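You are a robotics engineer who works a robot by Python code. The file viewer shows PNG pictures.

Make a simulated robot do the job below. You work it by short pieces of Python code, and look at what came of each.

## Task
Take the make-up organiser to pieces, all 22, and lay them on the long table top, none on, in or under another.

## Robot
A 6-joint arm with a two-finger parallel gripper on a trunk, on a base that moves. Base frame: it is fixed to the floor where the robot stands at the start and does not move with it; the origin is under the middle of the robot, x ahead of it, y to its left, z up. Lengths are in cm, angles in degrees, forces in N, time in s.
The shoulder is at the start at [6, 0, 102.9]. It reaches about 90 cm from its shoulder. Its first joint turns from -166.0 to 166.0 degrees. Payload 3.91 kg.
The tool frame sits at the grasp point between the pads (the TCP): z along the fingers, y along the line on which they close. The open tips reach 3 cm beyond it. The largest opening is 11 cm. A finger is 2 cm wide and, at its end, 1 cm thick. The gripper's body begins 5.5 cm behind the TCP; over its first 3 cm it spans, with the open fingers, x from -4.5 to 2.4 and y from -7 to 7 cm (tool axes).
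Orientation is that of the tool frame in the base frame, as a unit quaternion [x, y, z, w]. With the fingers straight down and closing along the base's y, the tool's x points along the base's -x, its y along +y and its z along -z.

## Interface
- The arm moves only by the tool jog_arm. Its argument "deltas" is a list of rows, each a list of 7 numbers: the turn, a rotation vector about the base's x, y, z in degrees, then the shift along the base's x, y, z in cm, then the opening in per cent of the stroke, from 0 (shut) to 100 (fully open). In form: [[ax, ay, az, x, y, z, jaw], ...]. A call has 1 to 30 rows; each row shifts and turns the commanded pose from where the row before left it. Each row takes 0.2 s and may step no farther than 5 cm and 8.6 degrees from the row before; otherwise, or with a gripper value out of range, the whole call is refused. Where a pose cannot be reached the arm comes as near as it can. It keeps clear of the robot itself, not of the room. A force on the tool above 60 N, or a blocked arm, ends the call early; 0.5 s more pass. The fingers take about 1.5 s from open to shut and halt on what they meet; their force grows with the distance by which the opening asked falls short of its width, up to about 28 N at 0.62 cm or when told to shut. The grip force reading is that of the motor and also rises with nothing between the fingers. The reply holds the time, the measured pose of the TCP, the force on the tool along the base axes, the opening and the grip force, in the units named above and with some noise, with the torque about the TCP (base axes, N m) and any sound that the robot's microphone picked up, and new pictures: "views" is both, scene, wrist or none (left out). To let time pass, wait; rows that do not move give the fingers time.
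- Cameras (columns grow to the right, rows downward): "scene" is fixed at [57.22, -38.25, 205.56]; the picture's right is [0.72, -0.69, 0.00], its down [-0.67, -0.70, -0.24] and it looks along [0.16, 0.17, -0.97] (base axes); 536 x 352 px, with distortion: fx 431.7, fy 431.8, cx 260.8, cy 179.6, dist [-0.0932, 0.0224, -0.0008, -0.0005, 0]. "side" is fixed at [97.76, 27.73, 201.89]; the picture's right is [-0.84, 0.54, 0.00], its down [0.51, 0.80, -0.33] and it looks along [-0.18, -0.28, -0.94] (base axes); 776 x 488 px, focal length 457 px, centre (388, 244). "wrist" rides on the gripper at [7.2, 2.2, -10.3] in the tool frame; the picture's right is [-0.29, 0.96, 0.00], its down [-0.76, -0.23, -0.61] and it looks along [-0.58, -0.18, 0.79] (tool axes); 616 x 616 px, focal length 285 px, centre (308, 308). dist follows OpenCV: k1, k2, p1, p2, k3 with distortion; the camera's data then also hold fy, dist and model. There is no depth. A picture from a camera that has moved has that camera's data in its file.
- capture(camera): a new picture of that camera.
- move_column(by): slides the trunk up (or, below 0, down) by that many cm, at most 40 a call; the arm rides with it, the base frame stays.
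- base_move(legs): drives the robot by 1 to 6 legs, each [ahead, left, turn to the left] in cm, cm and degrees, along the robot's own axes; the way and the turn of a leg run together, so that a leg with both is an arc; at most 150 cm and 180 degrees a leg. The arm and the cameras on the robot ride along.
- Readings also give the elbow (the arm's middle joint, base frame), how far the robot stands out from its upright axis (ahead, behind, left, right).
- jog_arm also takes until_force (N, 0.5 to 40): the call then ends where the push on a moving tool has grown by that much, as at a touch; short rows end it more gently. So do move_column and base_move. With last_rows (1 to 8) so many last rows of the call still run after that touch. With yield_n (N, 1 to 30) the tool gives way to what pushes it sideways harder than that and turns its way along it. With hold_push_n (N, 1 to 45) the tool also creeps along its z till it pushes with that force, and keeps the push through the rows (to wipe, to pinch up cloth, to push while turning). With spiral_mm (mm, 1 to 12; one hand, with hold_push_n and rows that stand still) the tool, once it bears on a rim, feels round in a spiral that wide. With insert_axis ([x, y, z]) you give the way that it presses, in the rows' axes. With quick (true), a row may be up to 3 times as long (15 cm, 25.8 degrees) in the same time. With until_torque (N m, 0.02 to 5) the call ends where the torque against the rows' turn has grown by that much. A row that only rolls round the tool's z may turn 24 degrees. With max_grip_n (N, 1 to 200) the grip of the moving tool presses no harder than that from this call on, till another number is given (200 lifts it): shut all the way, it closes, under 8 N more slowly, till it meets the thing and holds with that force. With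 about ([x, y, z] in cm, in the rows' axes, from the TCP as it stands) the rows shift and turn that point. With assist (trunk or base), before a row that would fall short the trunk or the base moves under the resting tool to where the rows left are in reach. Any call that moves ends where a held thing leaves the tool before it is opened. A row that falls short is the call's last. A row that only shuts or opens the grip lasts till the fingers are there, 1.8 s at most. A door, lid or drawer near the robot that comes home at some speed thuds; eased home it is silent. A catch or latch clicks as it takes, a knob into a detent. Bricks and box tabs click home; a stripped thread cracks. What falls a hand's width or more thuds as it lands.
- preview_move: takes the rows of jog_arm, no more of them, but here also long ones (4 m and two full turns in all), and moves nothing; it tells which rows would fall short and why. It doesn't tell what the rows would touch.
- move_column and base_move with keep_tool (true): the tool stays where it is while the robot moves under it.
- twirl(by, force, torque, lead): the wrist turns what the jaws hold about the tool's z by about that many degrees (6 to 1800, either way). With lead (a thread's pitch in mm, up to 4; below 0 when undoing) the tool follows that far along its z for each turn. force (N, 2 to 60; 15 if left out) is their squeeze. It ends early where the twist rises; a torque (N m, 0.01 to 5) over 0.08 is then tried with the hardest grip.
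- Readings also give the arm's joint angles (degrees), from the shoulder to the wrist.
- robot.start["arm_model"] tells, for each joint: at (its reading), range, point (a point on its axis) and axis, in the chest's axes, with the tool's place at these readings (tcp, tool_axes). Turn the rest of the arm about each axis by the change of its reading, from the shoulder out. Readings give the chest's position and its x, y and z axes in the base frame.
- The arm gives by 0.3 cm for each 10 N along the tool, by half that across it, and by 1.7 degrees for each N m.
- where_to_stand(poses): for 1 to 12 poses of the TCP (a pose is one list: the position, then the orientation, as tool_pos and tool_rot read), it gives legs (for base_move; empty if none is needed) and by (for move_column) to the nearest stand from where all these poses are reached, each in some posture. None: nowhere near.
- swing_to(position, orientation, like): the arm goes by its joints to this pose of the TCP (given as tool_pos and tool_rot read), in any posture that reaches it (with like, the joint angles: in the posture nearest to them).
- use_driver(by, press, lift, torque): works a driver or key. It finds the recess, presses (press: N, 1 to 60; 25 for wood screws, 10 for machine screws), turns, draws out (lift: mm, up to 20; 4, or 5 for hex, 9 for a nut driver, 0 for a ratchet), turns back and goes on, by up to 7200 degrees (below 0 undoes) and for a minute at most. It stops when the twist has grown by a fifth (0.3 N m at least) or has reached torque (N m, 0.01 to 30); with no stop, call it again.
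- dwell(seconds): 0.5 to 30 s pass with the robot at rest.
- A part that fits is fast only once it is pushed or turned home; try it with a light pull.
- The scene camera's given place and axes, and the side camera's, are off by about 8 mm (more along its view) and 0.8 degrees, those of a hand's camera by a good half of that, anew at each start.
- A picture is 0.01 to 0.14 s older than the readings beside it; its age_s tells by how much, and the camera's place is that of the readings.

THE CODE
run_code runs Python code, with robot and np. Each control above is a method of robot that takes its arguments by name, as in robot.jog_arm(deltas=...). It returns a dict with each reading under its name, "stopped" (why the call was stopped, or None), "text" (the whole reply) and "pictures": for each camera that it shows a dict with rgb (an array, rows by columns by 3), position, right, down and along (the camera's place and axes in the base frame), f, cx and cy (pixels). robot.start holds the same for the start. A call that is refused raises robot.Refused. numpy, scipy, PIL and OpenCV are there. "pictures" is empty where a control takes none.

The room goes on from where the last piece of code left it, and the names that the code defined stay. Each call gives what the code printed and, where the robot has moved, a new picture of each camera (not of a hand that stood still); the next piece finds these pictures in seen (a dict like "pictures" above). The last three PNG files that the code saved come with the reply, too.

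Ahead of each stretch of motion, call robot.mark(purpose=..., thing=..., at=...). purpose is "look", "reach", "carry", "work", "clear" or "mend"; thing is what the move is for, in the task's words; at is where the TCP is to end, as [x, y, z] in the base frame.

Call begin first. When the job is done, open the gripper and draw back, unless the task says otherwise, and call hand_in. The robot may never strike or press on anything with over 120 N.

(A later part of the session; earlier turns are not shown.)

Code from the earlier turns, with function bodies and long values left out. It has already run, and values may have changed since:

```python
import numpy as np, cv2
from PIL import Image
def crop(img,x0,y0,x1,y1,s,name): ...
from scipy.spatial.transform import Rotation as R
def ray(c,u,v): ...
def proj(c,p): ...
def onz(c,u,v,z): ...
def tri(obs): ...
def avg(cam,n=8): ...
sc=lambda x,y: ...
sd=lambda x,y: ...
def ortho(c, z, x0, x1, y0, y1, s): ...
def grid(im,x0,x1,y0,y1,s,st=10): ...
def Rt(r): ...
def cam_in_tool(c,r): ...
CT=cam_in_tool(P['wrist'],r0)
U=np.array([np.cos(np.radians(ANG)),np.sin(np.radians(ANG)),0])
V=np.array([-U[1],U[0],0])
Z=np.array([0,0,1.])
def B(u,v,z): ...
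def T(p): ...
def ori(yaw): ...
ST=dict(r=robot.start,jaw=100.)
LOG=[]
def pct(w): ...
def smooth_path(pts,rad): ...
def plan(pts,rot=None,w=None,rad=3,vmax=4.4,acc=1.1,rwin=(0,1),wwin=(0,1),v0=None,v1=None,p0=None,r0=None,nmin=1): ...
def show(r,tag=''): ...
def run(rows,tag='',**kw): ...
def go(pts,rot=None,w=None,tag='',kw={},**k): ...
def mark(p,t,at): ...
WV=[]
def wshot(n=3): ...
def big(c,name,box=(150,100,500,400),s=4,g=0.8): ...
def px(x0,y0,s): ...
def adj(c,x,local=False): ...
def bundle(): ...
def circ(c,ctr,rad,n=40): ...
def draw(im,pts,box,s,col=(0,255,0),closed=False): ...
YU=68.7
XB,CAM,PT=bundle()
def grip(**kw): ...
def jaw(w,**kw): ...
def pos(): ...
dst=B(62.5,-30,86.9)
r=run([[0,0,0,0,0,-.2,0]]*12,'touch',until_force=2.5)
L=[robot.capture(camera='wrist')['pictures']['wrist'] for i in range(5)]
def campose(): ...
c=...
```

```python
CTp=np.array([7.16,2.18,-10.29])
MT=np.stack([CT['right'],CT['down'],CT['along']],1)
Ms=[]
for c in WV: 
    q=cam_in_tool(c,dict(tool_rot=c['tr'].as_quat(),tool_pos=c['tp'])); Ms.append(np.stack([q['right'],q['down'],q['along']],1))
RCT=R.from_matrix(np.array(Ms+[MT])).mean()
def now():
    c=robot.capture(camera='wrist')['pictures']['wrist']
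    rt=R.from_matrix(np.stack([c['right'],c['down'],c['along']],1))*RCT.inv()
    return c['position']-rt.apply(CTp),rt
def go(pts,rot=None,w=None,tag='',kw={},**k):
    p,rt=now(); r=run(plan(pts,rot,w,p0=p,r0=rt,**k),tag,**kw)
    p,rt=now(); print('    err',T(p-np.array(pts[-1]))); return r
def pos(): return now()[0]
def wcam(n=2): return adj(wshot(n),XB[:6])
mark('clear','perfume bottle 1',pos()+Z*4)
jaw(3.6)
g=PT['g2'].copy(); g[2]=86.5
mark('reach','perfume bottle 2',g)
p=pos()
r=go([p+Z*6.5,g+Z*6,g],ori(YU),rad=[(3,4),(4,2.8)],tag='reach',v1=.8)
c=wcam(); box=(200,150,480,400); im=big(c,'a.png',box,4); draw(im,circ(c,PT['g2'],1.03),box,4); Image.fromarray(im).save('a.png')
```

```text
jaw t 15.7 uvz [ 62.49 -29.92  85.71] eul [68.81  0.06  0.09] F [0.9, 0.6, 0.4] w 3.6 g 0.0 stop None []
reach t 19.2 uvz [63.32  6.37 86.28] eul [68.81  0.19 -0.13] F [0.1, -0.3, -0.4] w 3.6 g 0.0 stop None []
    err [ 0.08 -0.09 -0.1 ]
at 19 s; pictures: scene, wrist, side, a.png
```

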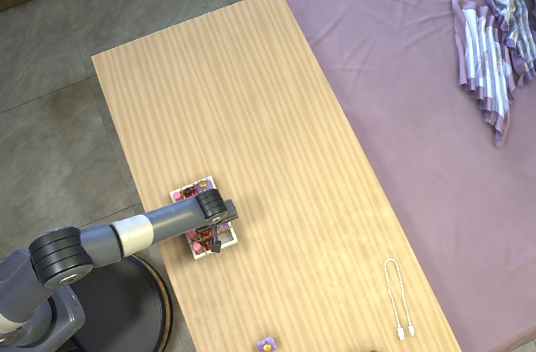

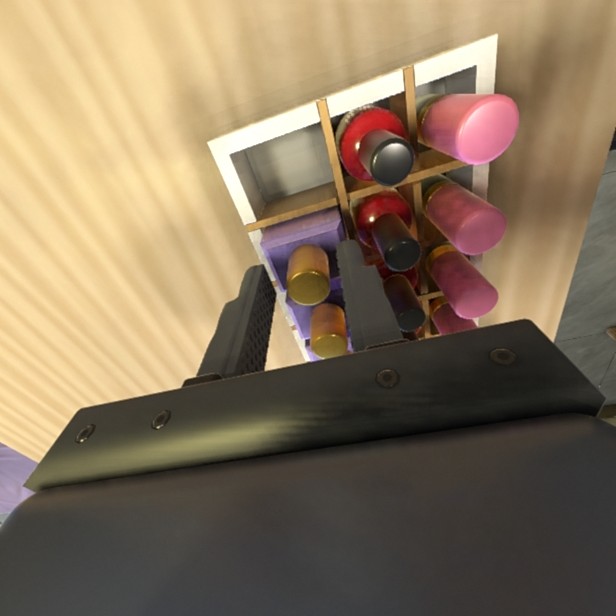

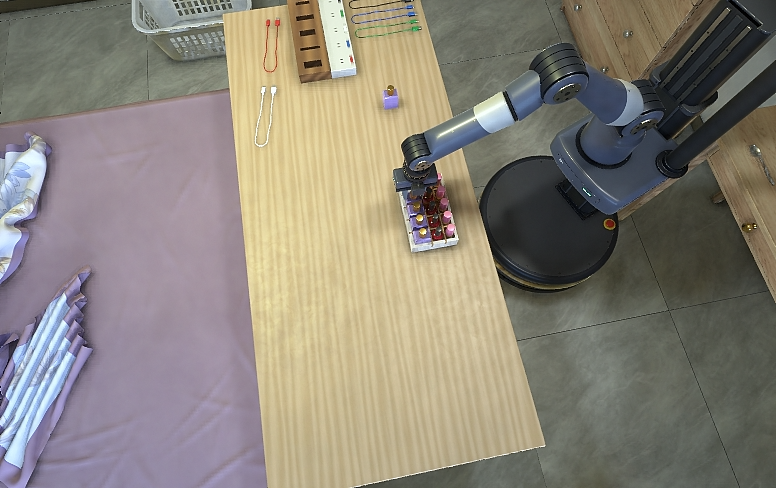

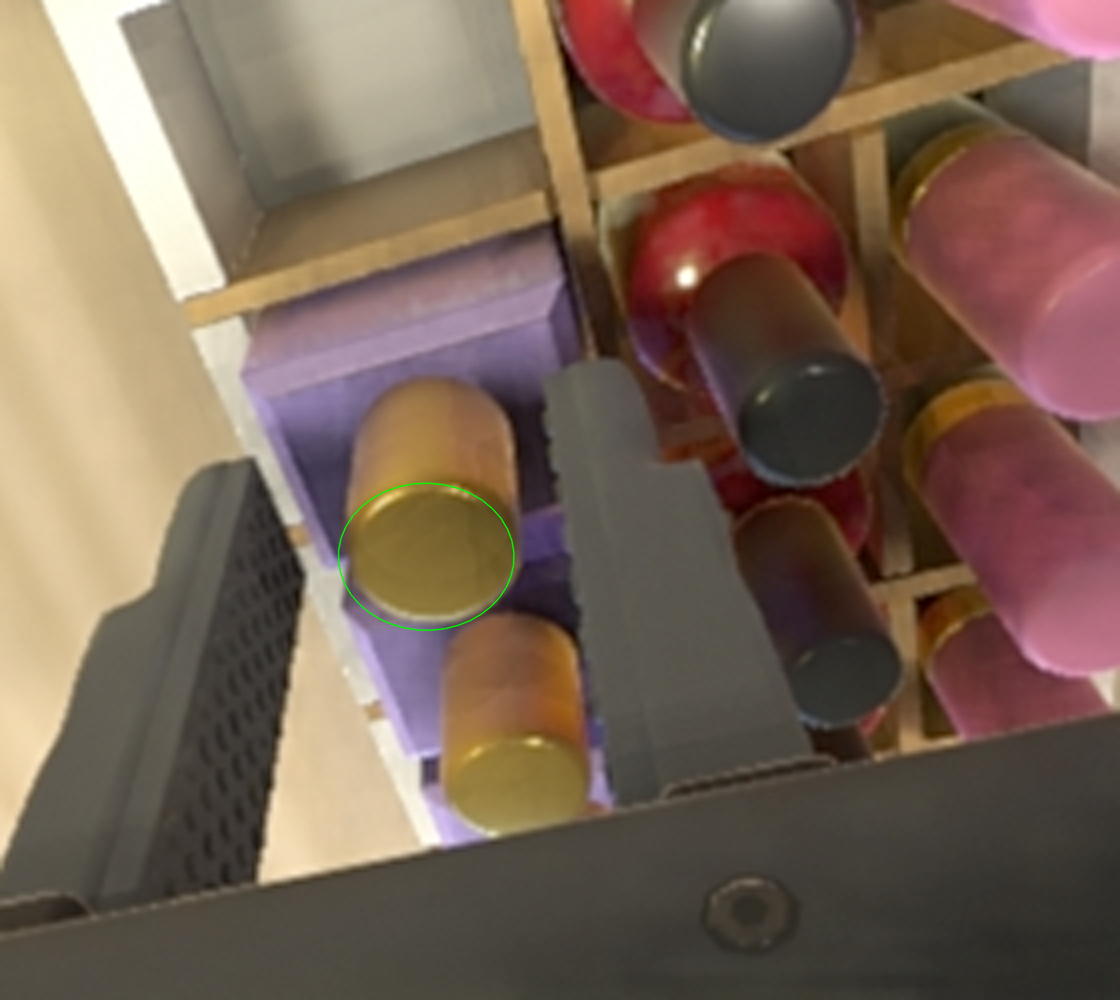

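```python
f4=px(200,150,4)
print(T(onz(c,*f4(434,552),85.28)),T(pos()), T(onz(c,*f4(515,785),85.28)), T(onz(c,*f4(810,420),84.5)))
def place(name,dst_uv,yaw,wmin,wmax,wopen,corr=(0,0,0),lift=6.5,drop=0.72,via=None):
    r=run([[0,0,0,*corr,0]],'grip')
    if not wmin<r['width']<wmax: print('BAD GRIP'); return False
    p=pos(); dst=B(*dst_uv,p[2]-drop+.45)
    mark('carry',name,dst-Z*.45)
    d=dst+Z*(lift-.5)
    r=go([p+Z*lift]+(via or [])+[d,dst],ori(yaw),rad=[(2.2,3.5)]+[3]*len(via or [])+[(4,3)],v0=.8,v1=.9,rwin=(.2,.85),tag='carry')
    if r['stopped'] or not wmin<r['width']<wmax: print('TROUBLE'); return False
    r=run([[0,0,0,0,0,-.2,0]]*7,'touch',until_force=2.5)
    if not r['stopped']: print('NO TOUCH'); return False
    print('    touch dz',pos()[2]-p[2])
    mark('clear',name,pos()+Z*4)
    jaw(wopen); return True
def reach(name,key,z,yaw,w,rad,up=6.5,off=(0,0,0),via=None):
    g=PT[key]+np.array(off); g[2]=z
    mark('reach',name,g); p=pos()
    a=p.copy(); a[2]=z+up-.3
    r=go([a]+(via or [])+[g+Z*(up-.5),g],ori(yaw),w,rad=[(3,4)]+[3]*len(via or [])+[(4,2.8)],tag='reach',v1=.8,rwin=(.15,.8),wwin=(.15,.7))
    c=wcam(); box=(200,150,480,400); im=big(c,'a.png',box,4); draw(im,circ(c,PT[key],rad),box,4)
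    t=pos(); t[2]=PT[key][2]; draw(im,circ(c,t,rad),box,4,(255,0,0)); Image.fromarray(im).save('a.png'); return c
if place('perfume bottle 2',(62.5,-24.2),YU,1.7,2.4,3.6,corr=-U*.15):
    c=reach('perfume bottle 3','g3',86.5,YU,3.6,1.03,off=-U*.1)
```

```text
[63.08  6.31 85.28] [63.28  6.31 86.4 ] [63.14 10.26 85.28] [58.56  6.35 84.5 ]
grip t 20.5 uvz [63.11  6.21 86.52] eul [68.65 -0.1  -0.35] F [0.8, 1.5, 2.0] w 1.98 g 15.6 stop None []
carry t 24.7 uvz [ 62.54 -24.07  86.41] eul [68.65  0.12 -0.22] F [-0.2, 0.5, -1.4] w 1.98 g 15.9 stop None []
    err [ 0.1  -0.01  0.22]
touch t 26.2 uvz [ 62.71 -24.03  85.61] eul [68.65  0.12 -0.22] F [0.1, 0.5, -1.1] w 1.98 g 16.3 stop stopped in row 5: the force on the tool changed by as much as was asked; the commanded pose now lies on the row's line, as far along as the tool got []
    touch dz -0.7558260154298324
jaw t 26.7 uvz [ 62.72 -24.02  85.62] eul [68.65  0.19 -0.13] F [0.7, 0.4, 0.1] w 3.61 g 0.1 stop None []
reach t 30.7 uvz [63.2  10.43 86.4 ] eul [68.65  0.   -0.  ] F [0.0, -0.2, 0.5] w 3.61 g 0.1 stop None []
    err [ 0.12 -0.   -0.02]
at 31 s; pictures: scene, wrist, side, a.png
```

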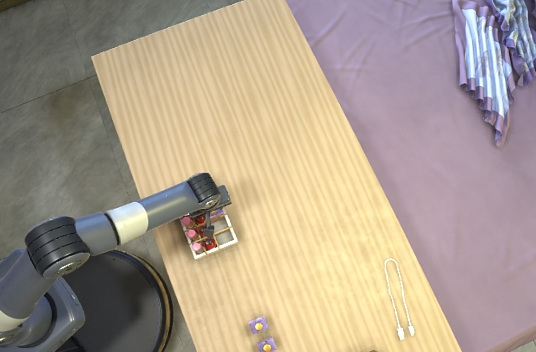

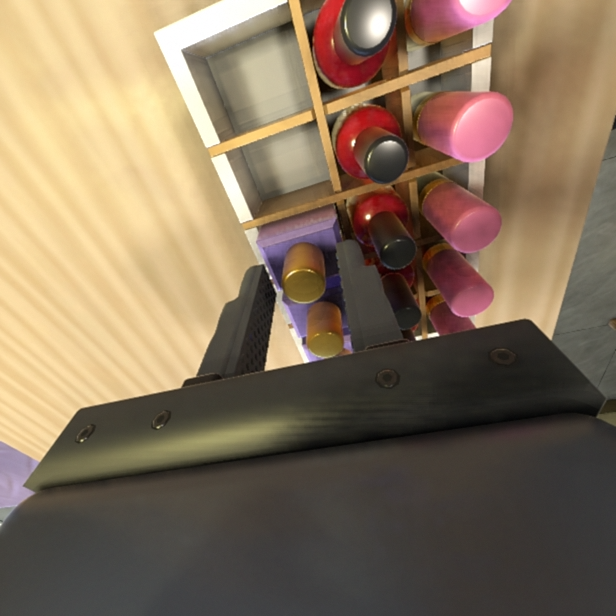

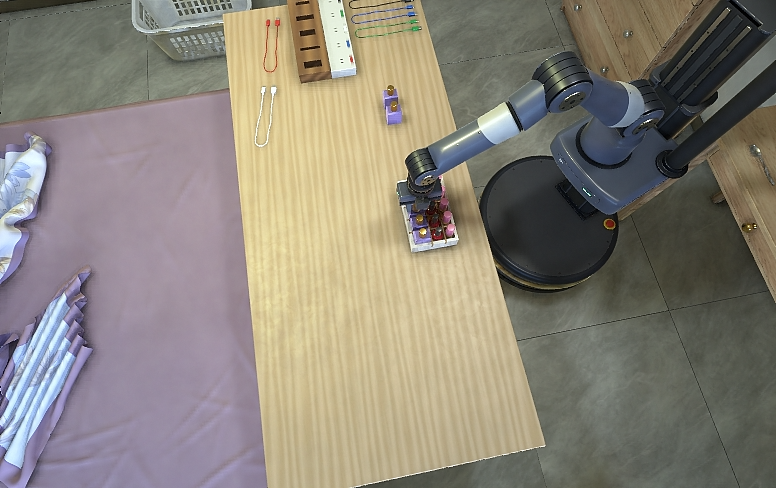

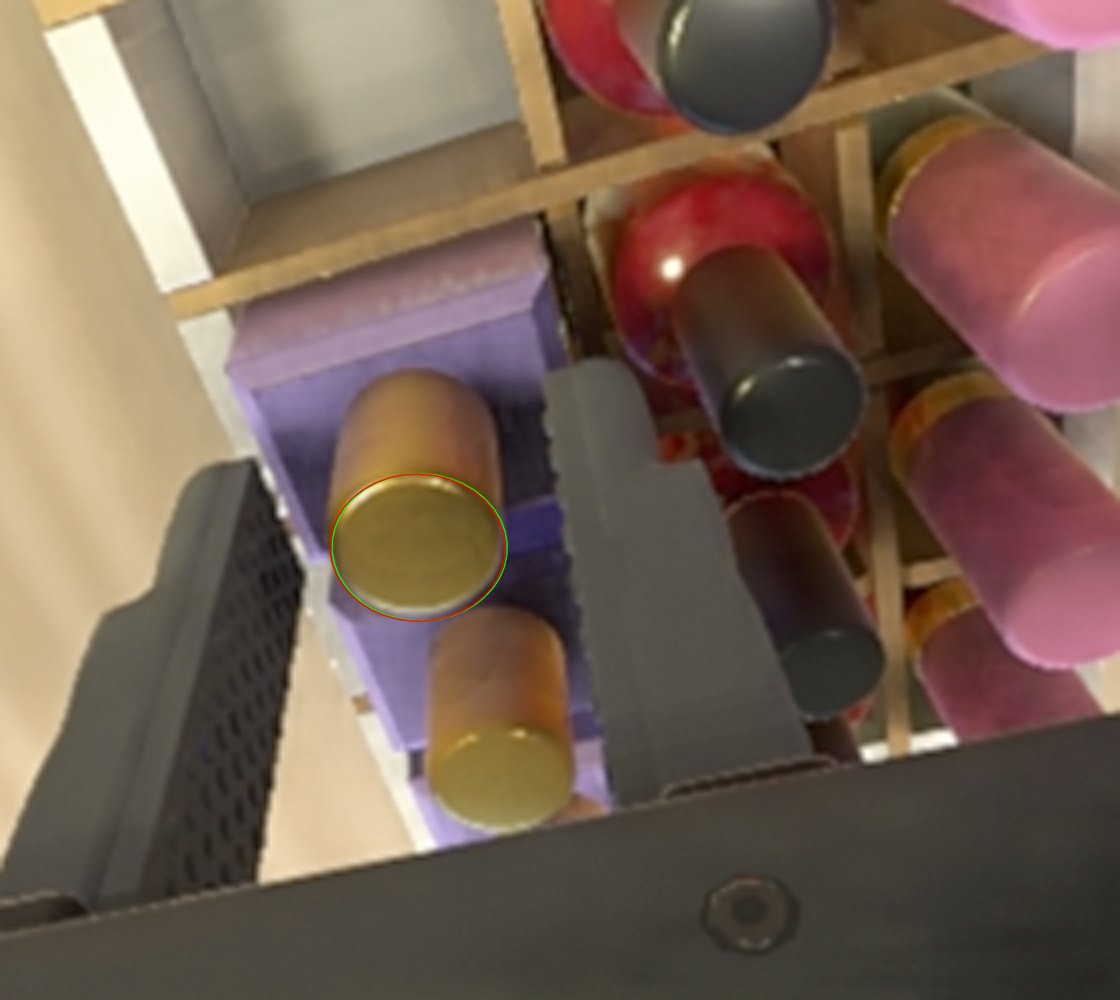

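```python
if place('perfume bottle 3',(62.5,-18.4),YU,1.7,2.4,3.6):
    c=reach('perfume bottle 4','g4',86.5,YU,3.6,1.03,off=-U*.1)
```

```text
grip t 32.1 uvz [63.16 10.41 86.43] eul [68.65  0.32  0.06] F [0.4, -0.1, -0.2] w 2.01 g 17.0 stop None []
carry t 35.2 uvz [ 62.69 -18.38  86.32] eul [68.65  0.03 -0.16] F [0.2, -1.4, -1.5] w 2.01 g 15.9 stop None []
    err [ 0.34 -0.01  0.05]
touch t 36.6 uvz [ 62.72 -18.27  85.77] eul [68.65 -0.03 -0.25] F [-0.3, -0.2, -0.3] w 2.01 g 16.5 stop stopped in row 5: the force on the tool changed by as much as was asked; the commanded pose now lies on the row's line, as far along as the tool got []
    touch dz -0.7847057442008776
jaw t 37.1 uvz [ 62.71 -18.24  85.79] eul [68.65  0.03 -0.16] F [0.2, -0.2, -0.6] w 3.6 g 0.1 stop None []
reach t 40.4 uvz [63.04 14.66 86.19] eul [68.81 -0.19  0.13] F [-0.4, -0.3, -0.4] w 3.6 g 0.1 stop None []
    err [-0.22  0.25 -0.16]
at 40 s; pictures: scene, wrist, side, a.png
```

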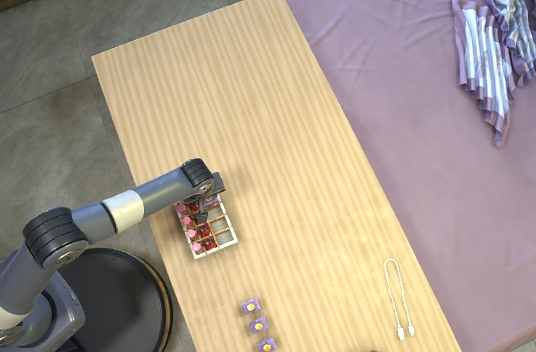

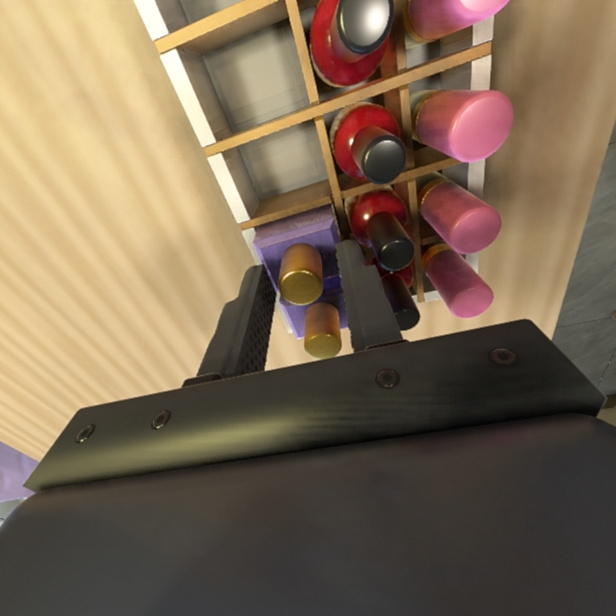

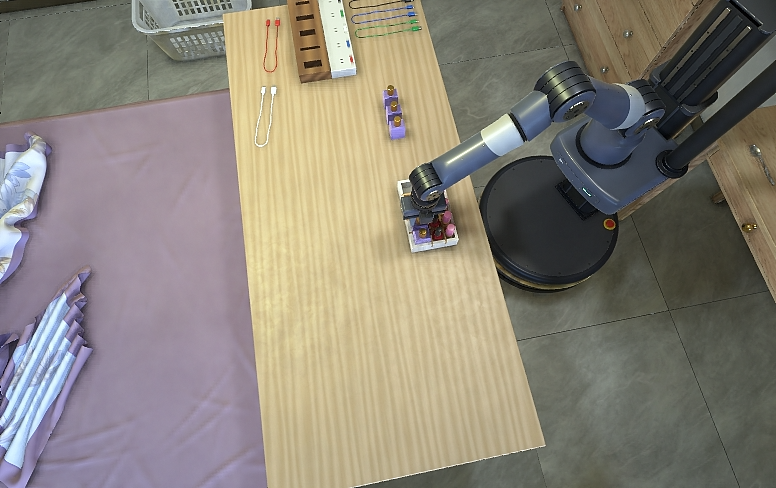

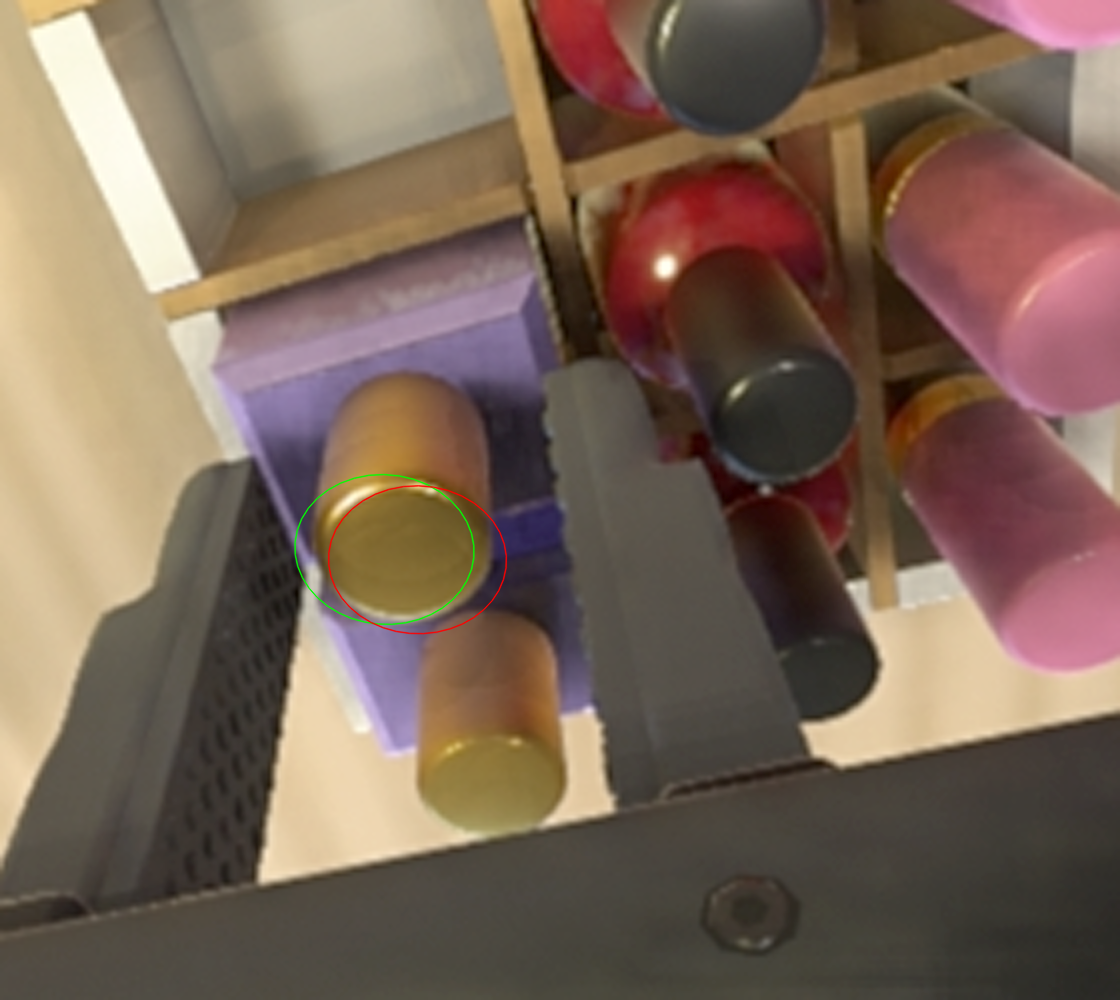

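```python
def meas():
    p,rt=now0(); r=ST['r']
    return (p+np.array(r['tool_pos']))/2, R.concatenate([rt,Rt(r)]).mean()
now0=now
EST=list(meas())
def run(rows,tag='',**kw):
    rows=[[float(x) for x in q] for q in rows]
    for i in range(0,len(rows),30):
        part=rows[i:i+30]
        r=robot.jog_arm(deltas=part,**kw); ST['r']=r; ST['jaw']=part[-1][6]; LOG.append({k:v for k,v in r.items() if k!='pictures'})
        p,rt=EST; m,mr=meas()
        if r['stopped']:
            d=np.sum(np.array(part)[:,3:6],0)
            if np.linalg.norm(d)>0 and np.abs(np.array(part)[:,:3]).sum()<1e-6:
                d/=np.linalg.norm(d); p=p+d*((m-p)@d)
            else: p,rt=m,mr
        else:
            for q in part: p=p+np.array(q[3:6]); rt=R.from_rotvec(q[:3],degrees=True)*rt
        if np.linalg.norm(m-p)>0.6 or 'about' in kw: print('    (estimate reset by',m-p,')'); p,rt=m,mr
        EST[:]=[p+.25*(m-p), R.from_rotvec(.25*(mr*rt.inv()).as_rotvec())*rt]
        if r['stopped']: break
    show(r,tag); return r
def pos(): return EST[0].copy()
def go(pts,rot=None,w=None,tag='',kw={},**k):
    r=run(plan(pts,rot,w,p0=EST[0].copy(),r0=EST[1],**k),tag,**kw)
    print('    err',T(meas()[0]-np.array(pts[-1]))); return r
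if place('perfume bottle 4',(62.5,-12.6),YU,1.7,2.4,3.6,corr=U*.1-V*.15):
    c=reach('perfume bottle 5','g5',86.5,YU,3.6,1.03,off=-U*.1)
```

```text
grip t 41.6 uvz [63.28 14.32 86.27] eul [68.81 -0.19  0.13] F [0.5, -0.3, 0.1] w 2.01 g 16.2 stop None []
carry t 44.7 uvz [ 62.83 -12.93  86.09] eul [68.91  0.06 -0.32] F [0.2, -0.1, -1.2] w 2.01 g 15.6 stop None []
    err [ 0.32 -0.34  0.14]
touch t 46.1 uvz [ 62.7  -12.9   85.56] eul [68.91  0.06 -0.32] F [0.0, -0.3, -1.4] w 2.01 g 15.9 stop stopped in row 4: the force on the tool changed by as much as was asked; the commanded pose now lies on the row's line, as far along as the tool got []
    touch dz -0.6825019869808102
jaw t 46.6 uvz [ 62.75 -12.77  85.43] eul [68.91  0.06 -0.32] F [0.1, 0.4, -0.2] w 3.62 g 0.1 stop None []
reach t 49.9 uvz [62.99 18.44 86.47] eul [68.81 -0.29 -0.22] F [0.0, -0.3, -0.1] w 3.62 g 0.0 stop None []
    err [-0.16 -0.04 -0.07]
at 50 s; pictures: scene, wrist, side, a.png
```

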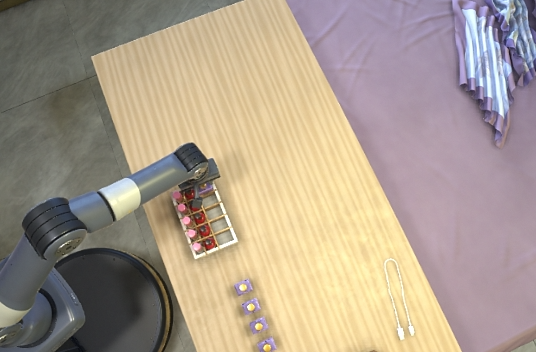

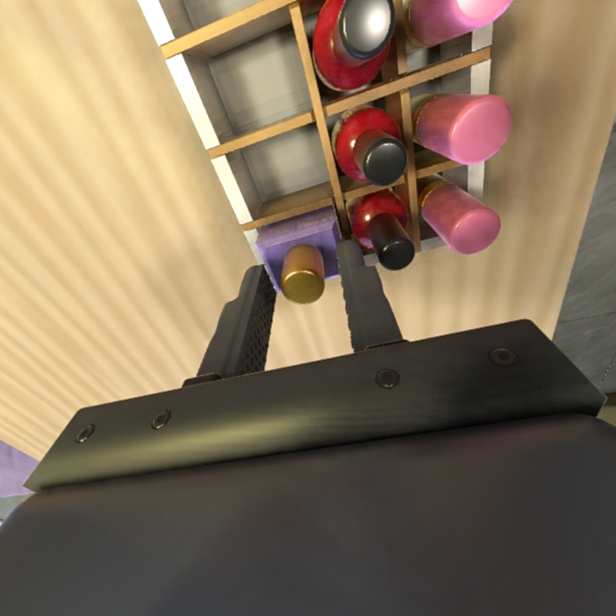

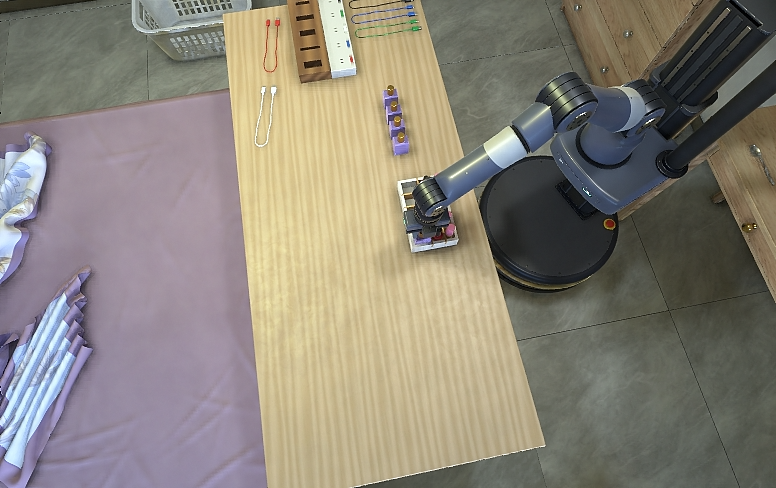

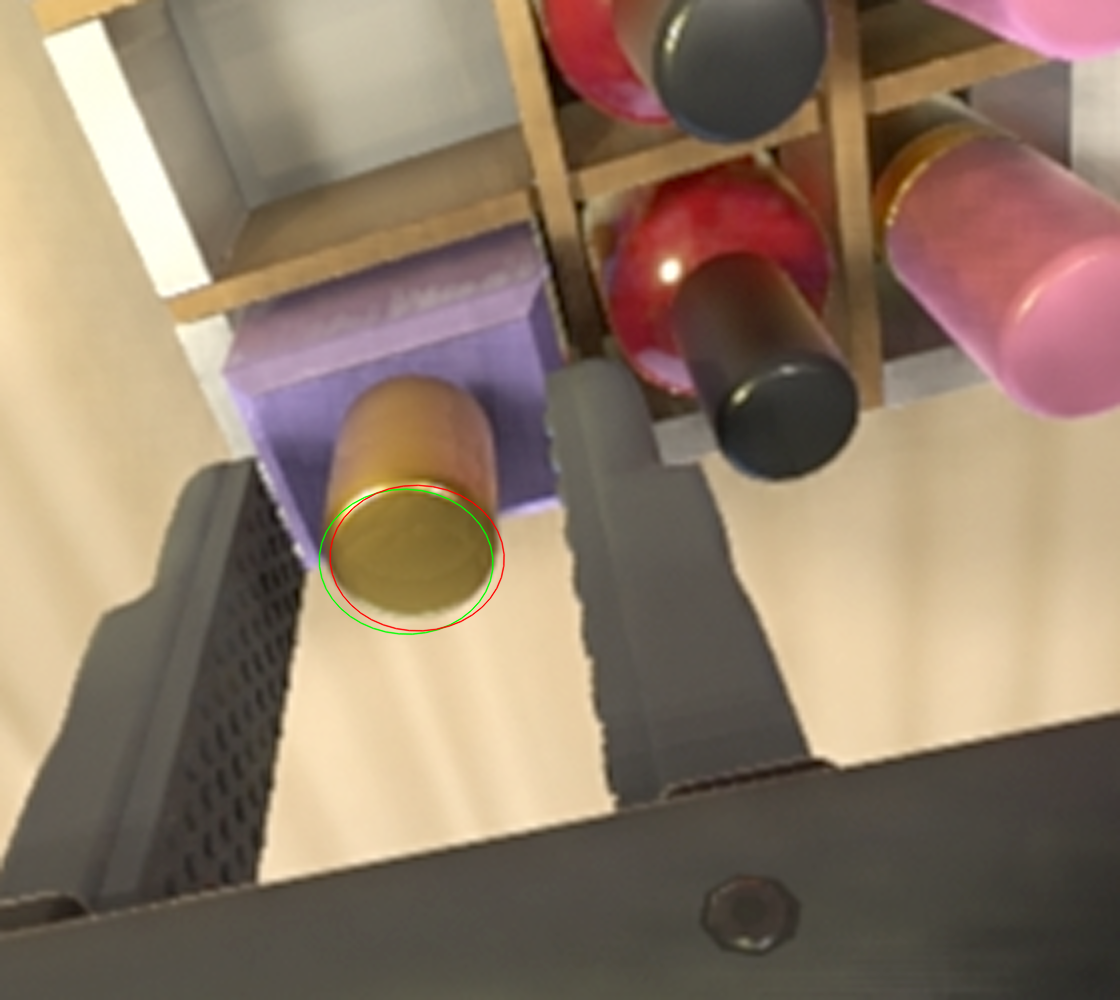

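```python
YV=YU-90
for i in range(5):
    PT[f'b{i+1}'][:]=B(58.6+.012*i,2.4+4.02*i,84.45)
    PT[f'p{i+1}'][:]=B(55.12+.025*i,2.47+4.01*i,84.3)
if place('perfume bottle 5',(62.5,-6.8),YU,1.7,2.4,3.6):
    g=PT['b1'].copy(); g[2]=85.3
    mark('reach','nail polish 1',g); p=pos()
    r=go([p+Z*6,g+Z*6.5,g+Z*3.4],ori(YV),2.9,rad=[(3,3),(3,2.5)],rwin=(.2,.92),wwin=(.3,.8),tag='reach')
    c=wcam(); box=(200,130,480,380); im=big(c,'a.png',box,4); draw(im,circ(c,PT['b1'],.85),box,4)
    t=pos(); t[2]=84.45; draw(im,circ(c,t,.85),box,4,(255,0,0)); Image.fromarray(im).save('a.png')
```

```text
grip t 50.9 uvz [63.04 18.43 86.42] eul [68.65 -0.13 -0.19] F [0.4, -1.2, -0.1] w 2.01 g 15.9 stop None []
carry t 53.9 uvz [62.44 -6.89 86.22] eul [68.56  0.09 -0.06] F [-0.2, -0.6, -1.3] w 2.0 g 15.6 stop None []
    err [-0.04 -0.07  0.  ]
touch t 55.5 uvz [62.53 -6.7  85.63] eul [68.56  0.09 -0.06] F [-1.0, 0.4, -1.5] w 2.0 g 15.9 stop stopped in row 5: the force on the tool changed by as much as was asked; the commanded pose now lies on the row's line, as far along as the tool got []
    touch dz -0.8318086961111959
jaw t 56.0 uvz [62.58 -6.91 85.61] eul [68.56  0.16  0.03] F [-0.3, -0.8, 0.0] w 3.6 g 0.2 stop None []
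reach t 60.1 uvz [58.63  2.45 88.73] eul [-21.2   -0.02   0.11] F [-0.3, 0.0, 0.2] w 2.9 g 0.0 stop None []
    err [-0.01  0.17  0.13]
at 60 s; pictures: scene, wrist, side, a.png
```

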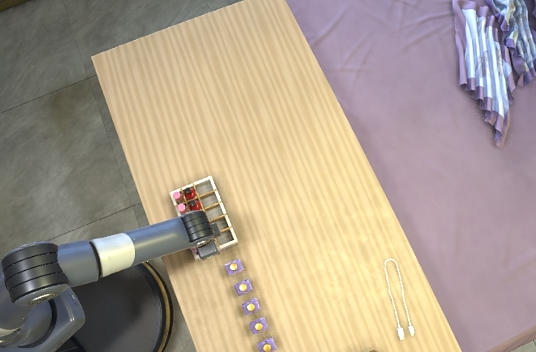

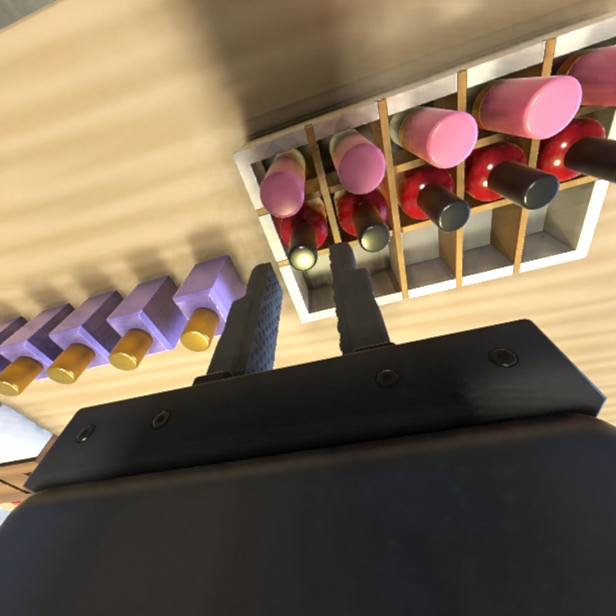

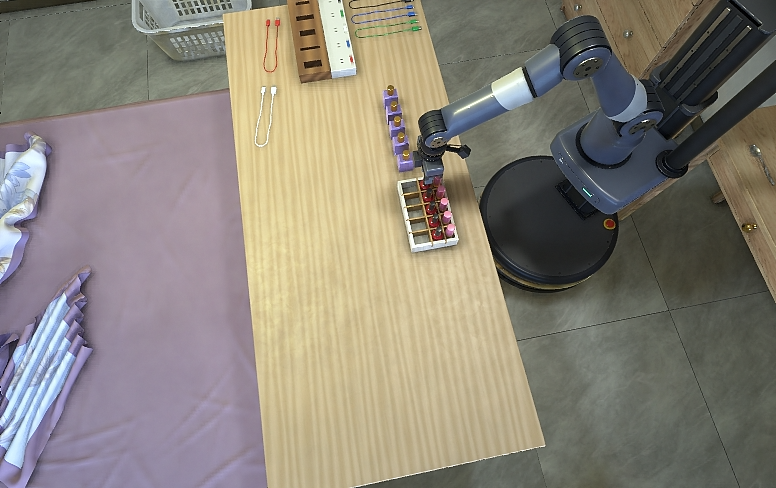

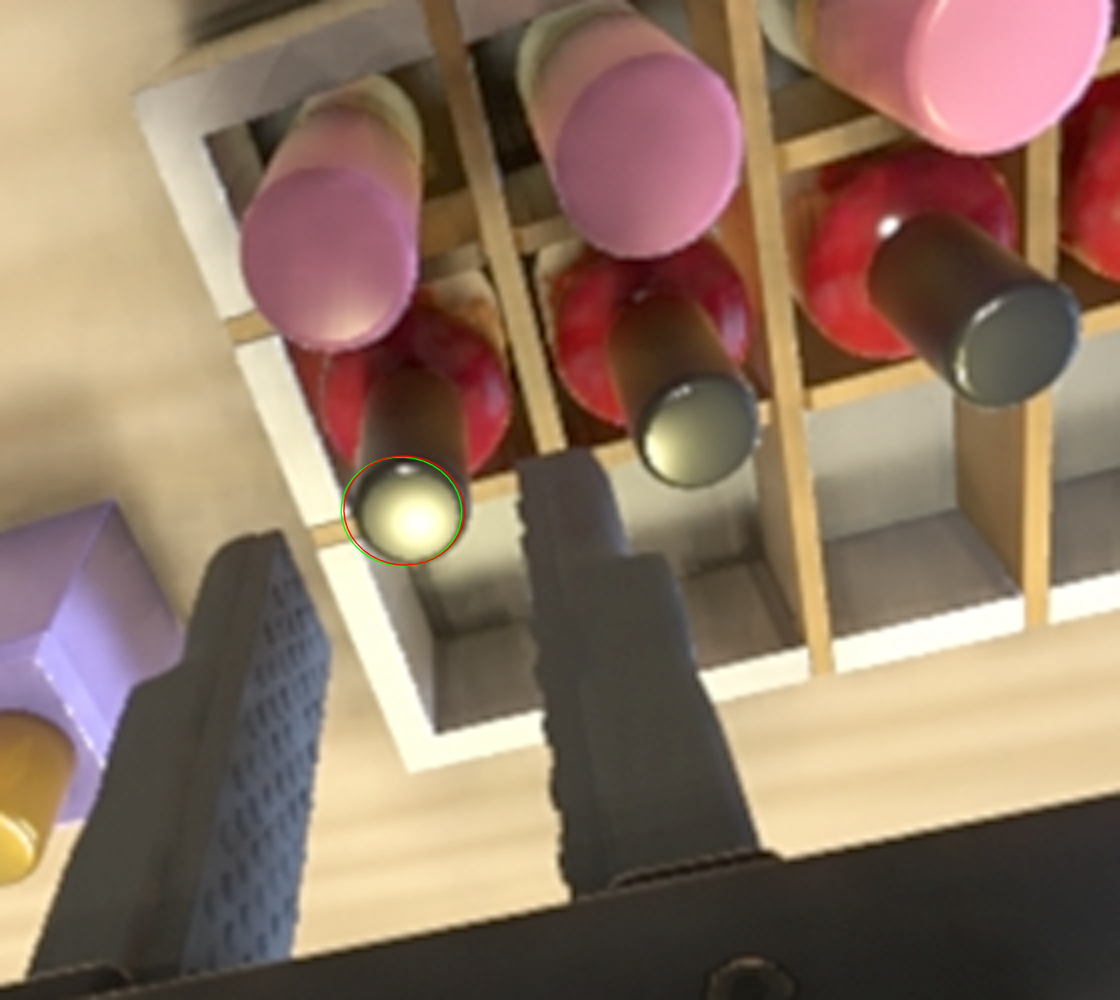

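```python
for n,p in dict(b1=(409,510),b2=(697,432),b3=(1013,343),p1=(328,258),p2=(648,155)).items(): print(n,T(onz(c,*px(200,130,4)(*p),PT[n][2])))
g=PT['b1']+V*.03; g[2]=85.3
r=go([g],acc=.8,tag='down')
if not r['stopped'] and abs(r['contact_force'][2])<3:
  if place('nail polish 1',(55.5,-30),YV,1.3,2.0,2.9,lift=6.5):
    c=reach('nail polish 2','b2',85.3,YV,2.9,.85,up=7,off=V*.05)
```

```text
b1 [58.59  2.52 84.45]
b2 [58.65  6.59 84.45]
b3 [58.67 10.66 84.45]
p1 [55.08  2.62 84.3 ]
p2 [55.12  6.63 84.3 ]
down t 61.3 uvz [58.65  2.45 85.27] eul [-21.2    0.09   0.13] F [-1.3, -1.1, 0.1] w 2.9 g 0.1 stop None []
    err [ 0.01 -0.03 -0.03]
grip t 62.5 uvz [58.46  2.53 85.45] eul [-21.2    0.2    0.15] F [-0.3, 0.1, -0.2] w 1.58 g 17.1 stop None []
carry t 66.3 uvz [ 55.58 -29.92  85.25] eul [-21.2   -0.18  -0.27] F [0.0, 0.7, -0.6] w 1.58 g 16.8 stop None []
    err [0.08 0.14 0.18]
touch t 67.7 uvz [ 55.55 -29.93  84.54] eul [-21.2   -0.18  -0.27] F [0.6, -0.2, 0.1] w 1.58 g 16.7 stop stopped in row 4: the force on the tool changed by as much as was asked; the commanded pose now lies on the row's line, as far along as the tool got []
    touch dz -0.7517368534374356
jaw t 68.2 uvz [ 55.53 -29.93  84.56] eul [-21.2   -0.11  -0.02] F [0.0, 0.6, -0.2] w 2.87 g 0.1 stop None []
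reach t 72.6 uvz [58.6   6.39 85.36] eul [-21.2   -0.09  -0.13] F [-0.2, 0.4, -0.1] w 2.87 g 0.0 stop None []
    err [-0.07 -0.05  0.06]
at 73 s; pictures: scene, wrist, side, a.png
```

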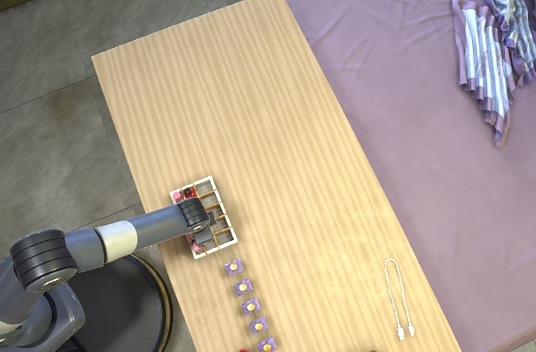

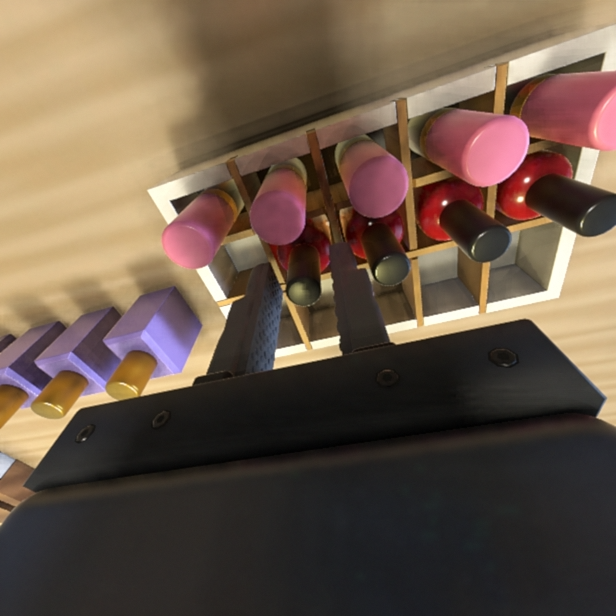

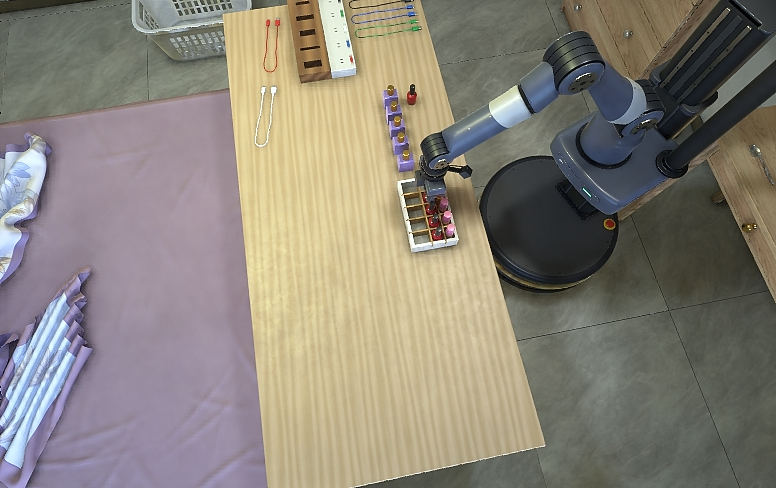

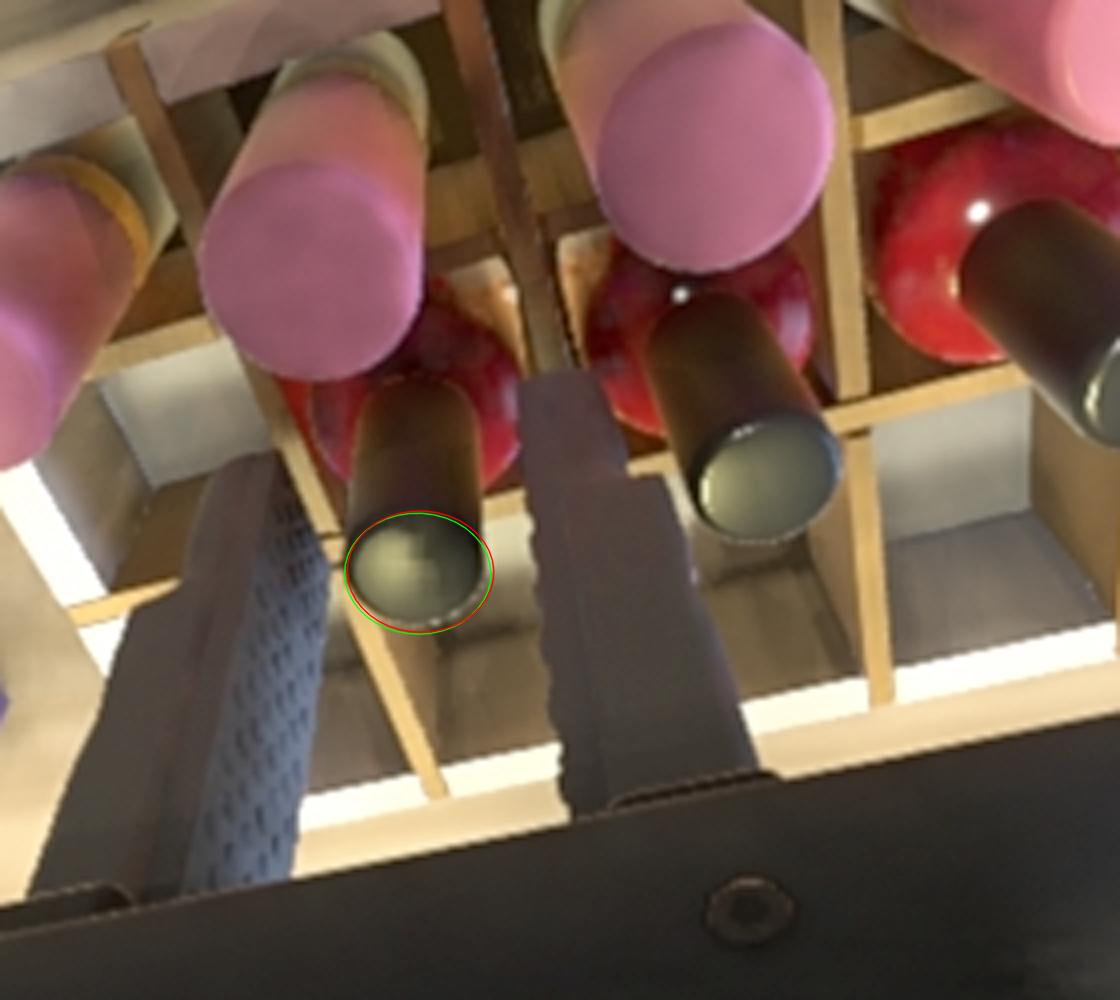

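```python
if place('nail polish 2',(55.5,-24.2),YV,1.3,2.0,2.9,lift=8.8):
    c=reach('nail polish 3','b3',85.3,YV,2.9,.85,up=7,off=V*.05)
```

```text
grip t 73.6 uvz [58.6   6.35 85.37] eul [-21.2   0.   -0. ] F [-0.4, 1.7, 1.8] w 1.62 g 15.9 stop None []
carry t 77.3 uvz [ 55.46 -24.11  85.09] eul [-21.2    0.02  -0.11] F [-0.8, 0.2, 0.5] w 1.61 g 16.2 stop None []
    err [-0.08  0.14  0.08]
touch t 78.7 uvz [ 55.53 -24.26  84.53] eul [-21.2    0.02  -0.11] F [-0.1, -0.3, -0.4] w 1.61 g 15.5 stop stopped in row 5: the force on the tool changed by as much as was asked; the commanded pose now lies on the row's line, as far along as the tool got []
    touch dz -0.7535264637781296
jaw t 79.3 uvz [ 55.59 -24.14  84.58] eul [-21.2    0.02  -0.11] F [0.0, -0.2, 0.5] w 2.86 g 0.0 stop None []
reach t 82.8 uvz [58.69 10.7  84.89] eul [-21.2    0.13  -0.09] F [0.7, 1.5, 0.4] w 2.86 g 0.1 stop None []
    err [-0.01  0.23 -0.35]
at 83 s; pictures: scene, wrist, side, a.png
```

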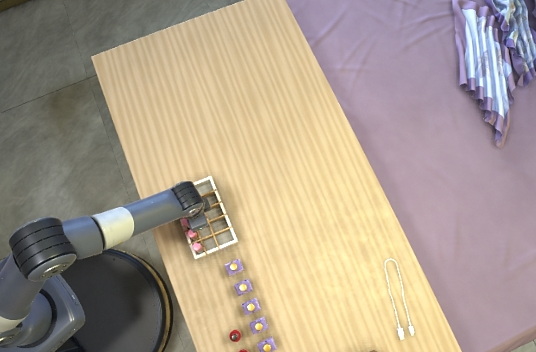

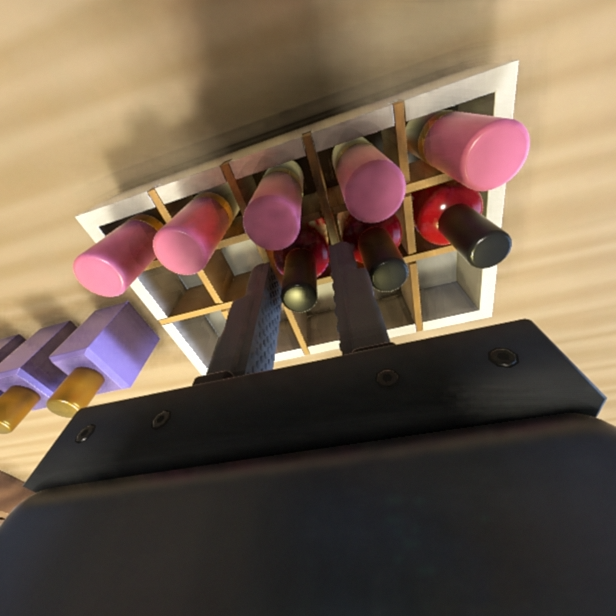

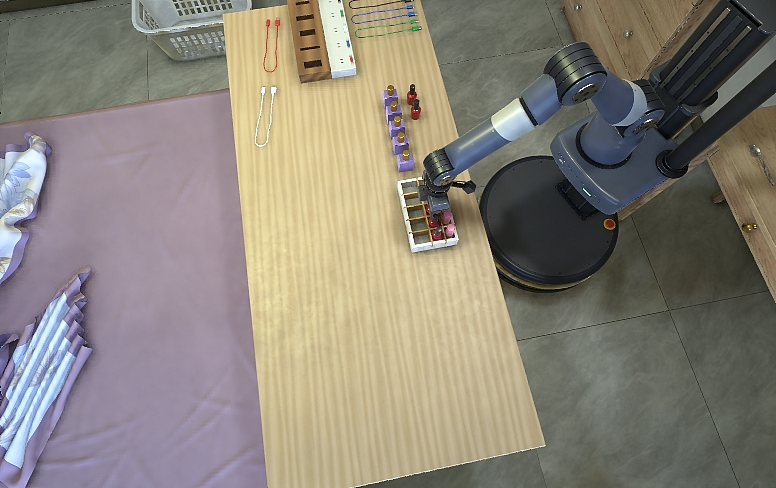

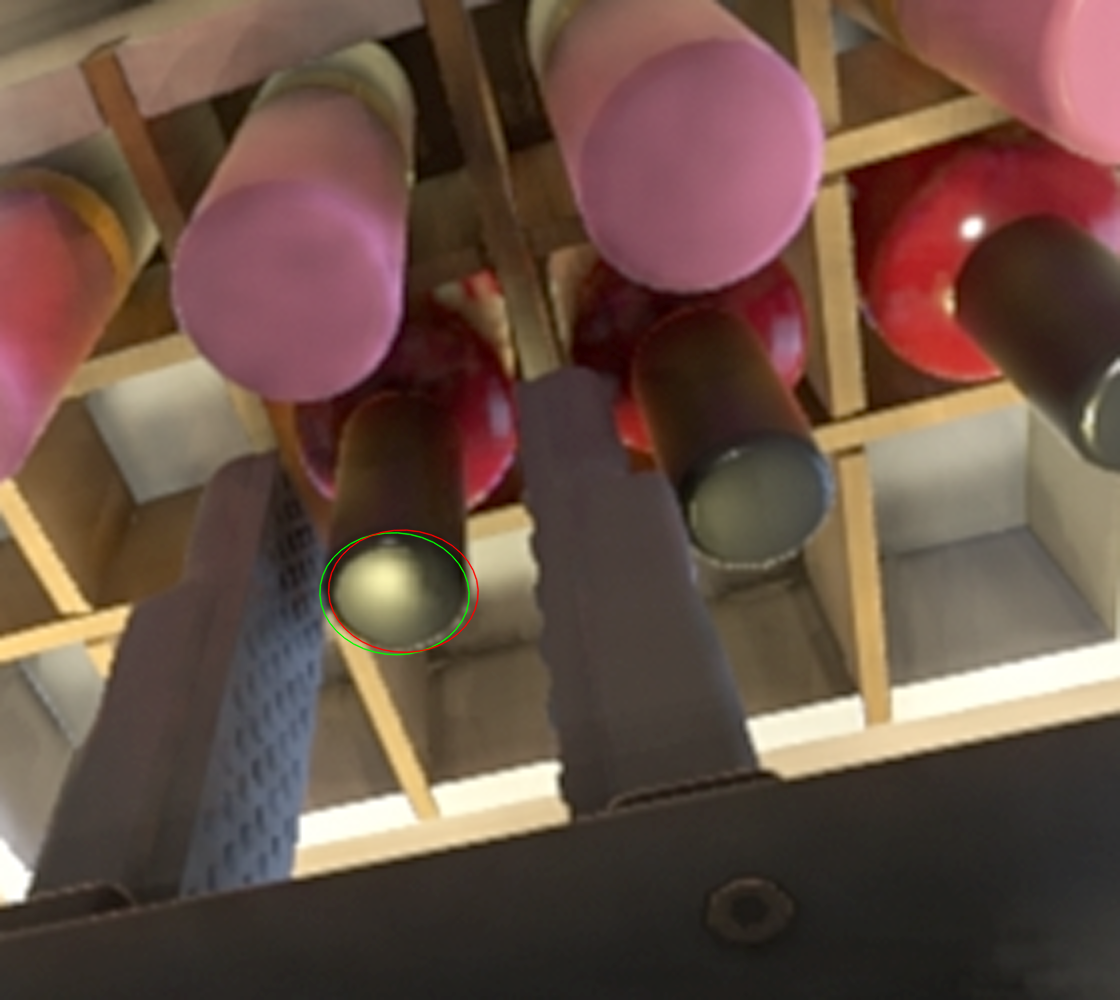

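```python
if place('nail polish 3',(55.5,-18.4),YV,1.3,2.0,2.9,lift=8.8,corr=-V*.08):
    c=reach('nail polish 4','b4',85.3,YV,2.9,.85,up=7)
```

```text
grip t 83.8 uvz [58.74 10.52 84.96] eul [-21.32   0.23   0.04] F [-1.0, 0.0, 0.5] w 1.55 g 15.8 stop None []
carry t 87.2 uvz [ 55.72 -18.46  84.89] eul [-21.32   0.09   0.13] F [-0.5, 0.5, -0.2] w 1.55 g 15.6 stop None []
    err [ 0.2  -0.05  0.04]
touch t 88.9 uvz [ 55.54 -18.53  84.25] eul [-21.32   0.09   0.13] F [0.3, -0.1, -0.6] w 1.55 g 15.9 stop stopped in row 6: the force on the tool changed by as much as was asked; the commanded pose now lies on the row's line, as far along as the tool got []
    touch dz -0.9063730780440551
jaw t 89.5 uvz [ 55.61 -18.44  84.05] eul [-21.32   0.2    0.15] F [0.7, -0.5, 0.7] w 2.85 g 0.1 stop None []
reach t 92.9 uvz [58.66 14.7  85.08] eul [-21.32   0.2    0.15] F [0.7, 0.0, 0.3] w 2.85 g 0.0 stop None []
    err [ 0.07  0.24 -0.18]
at 93 s; pictures: scene, wrist, side, a.png
```

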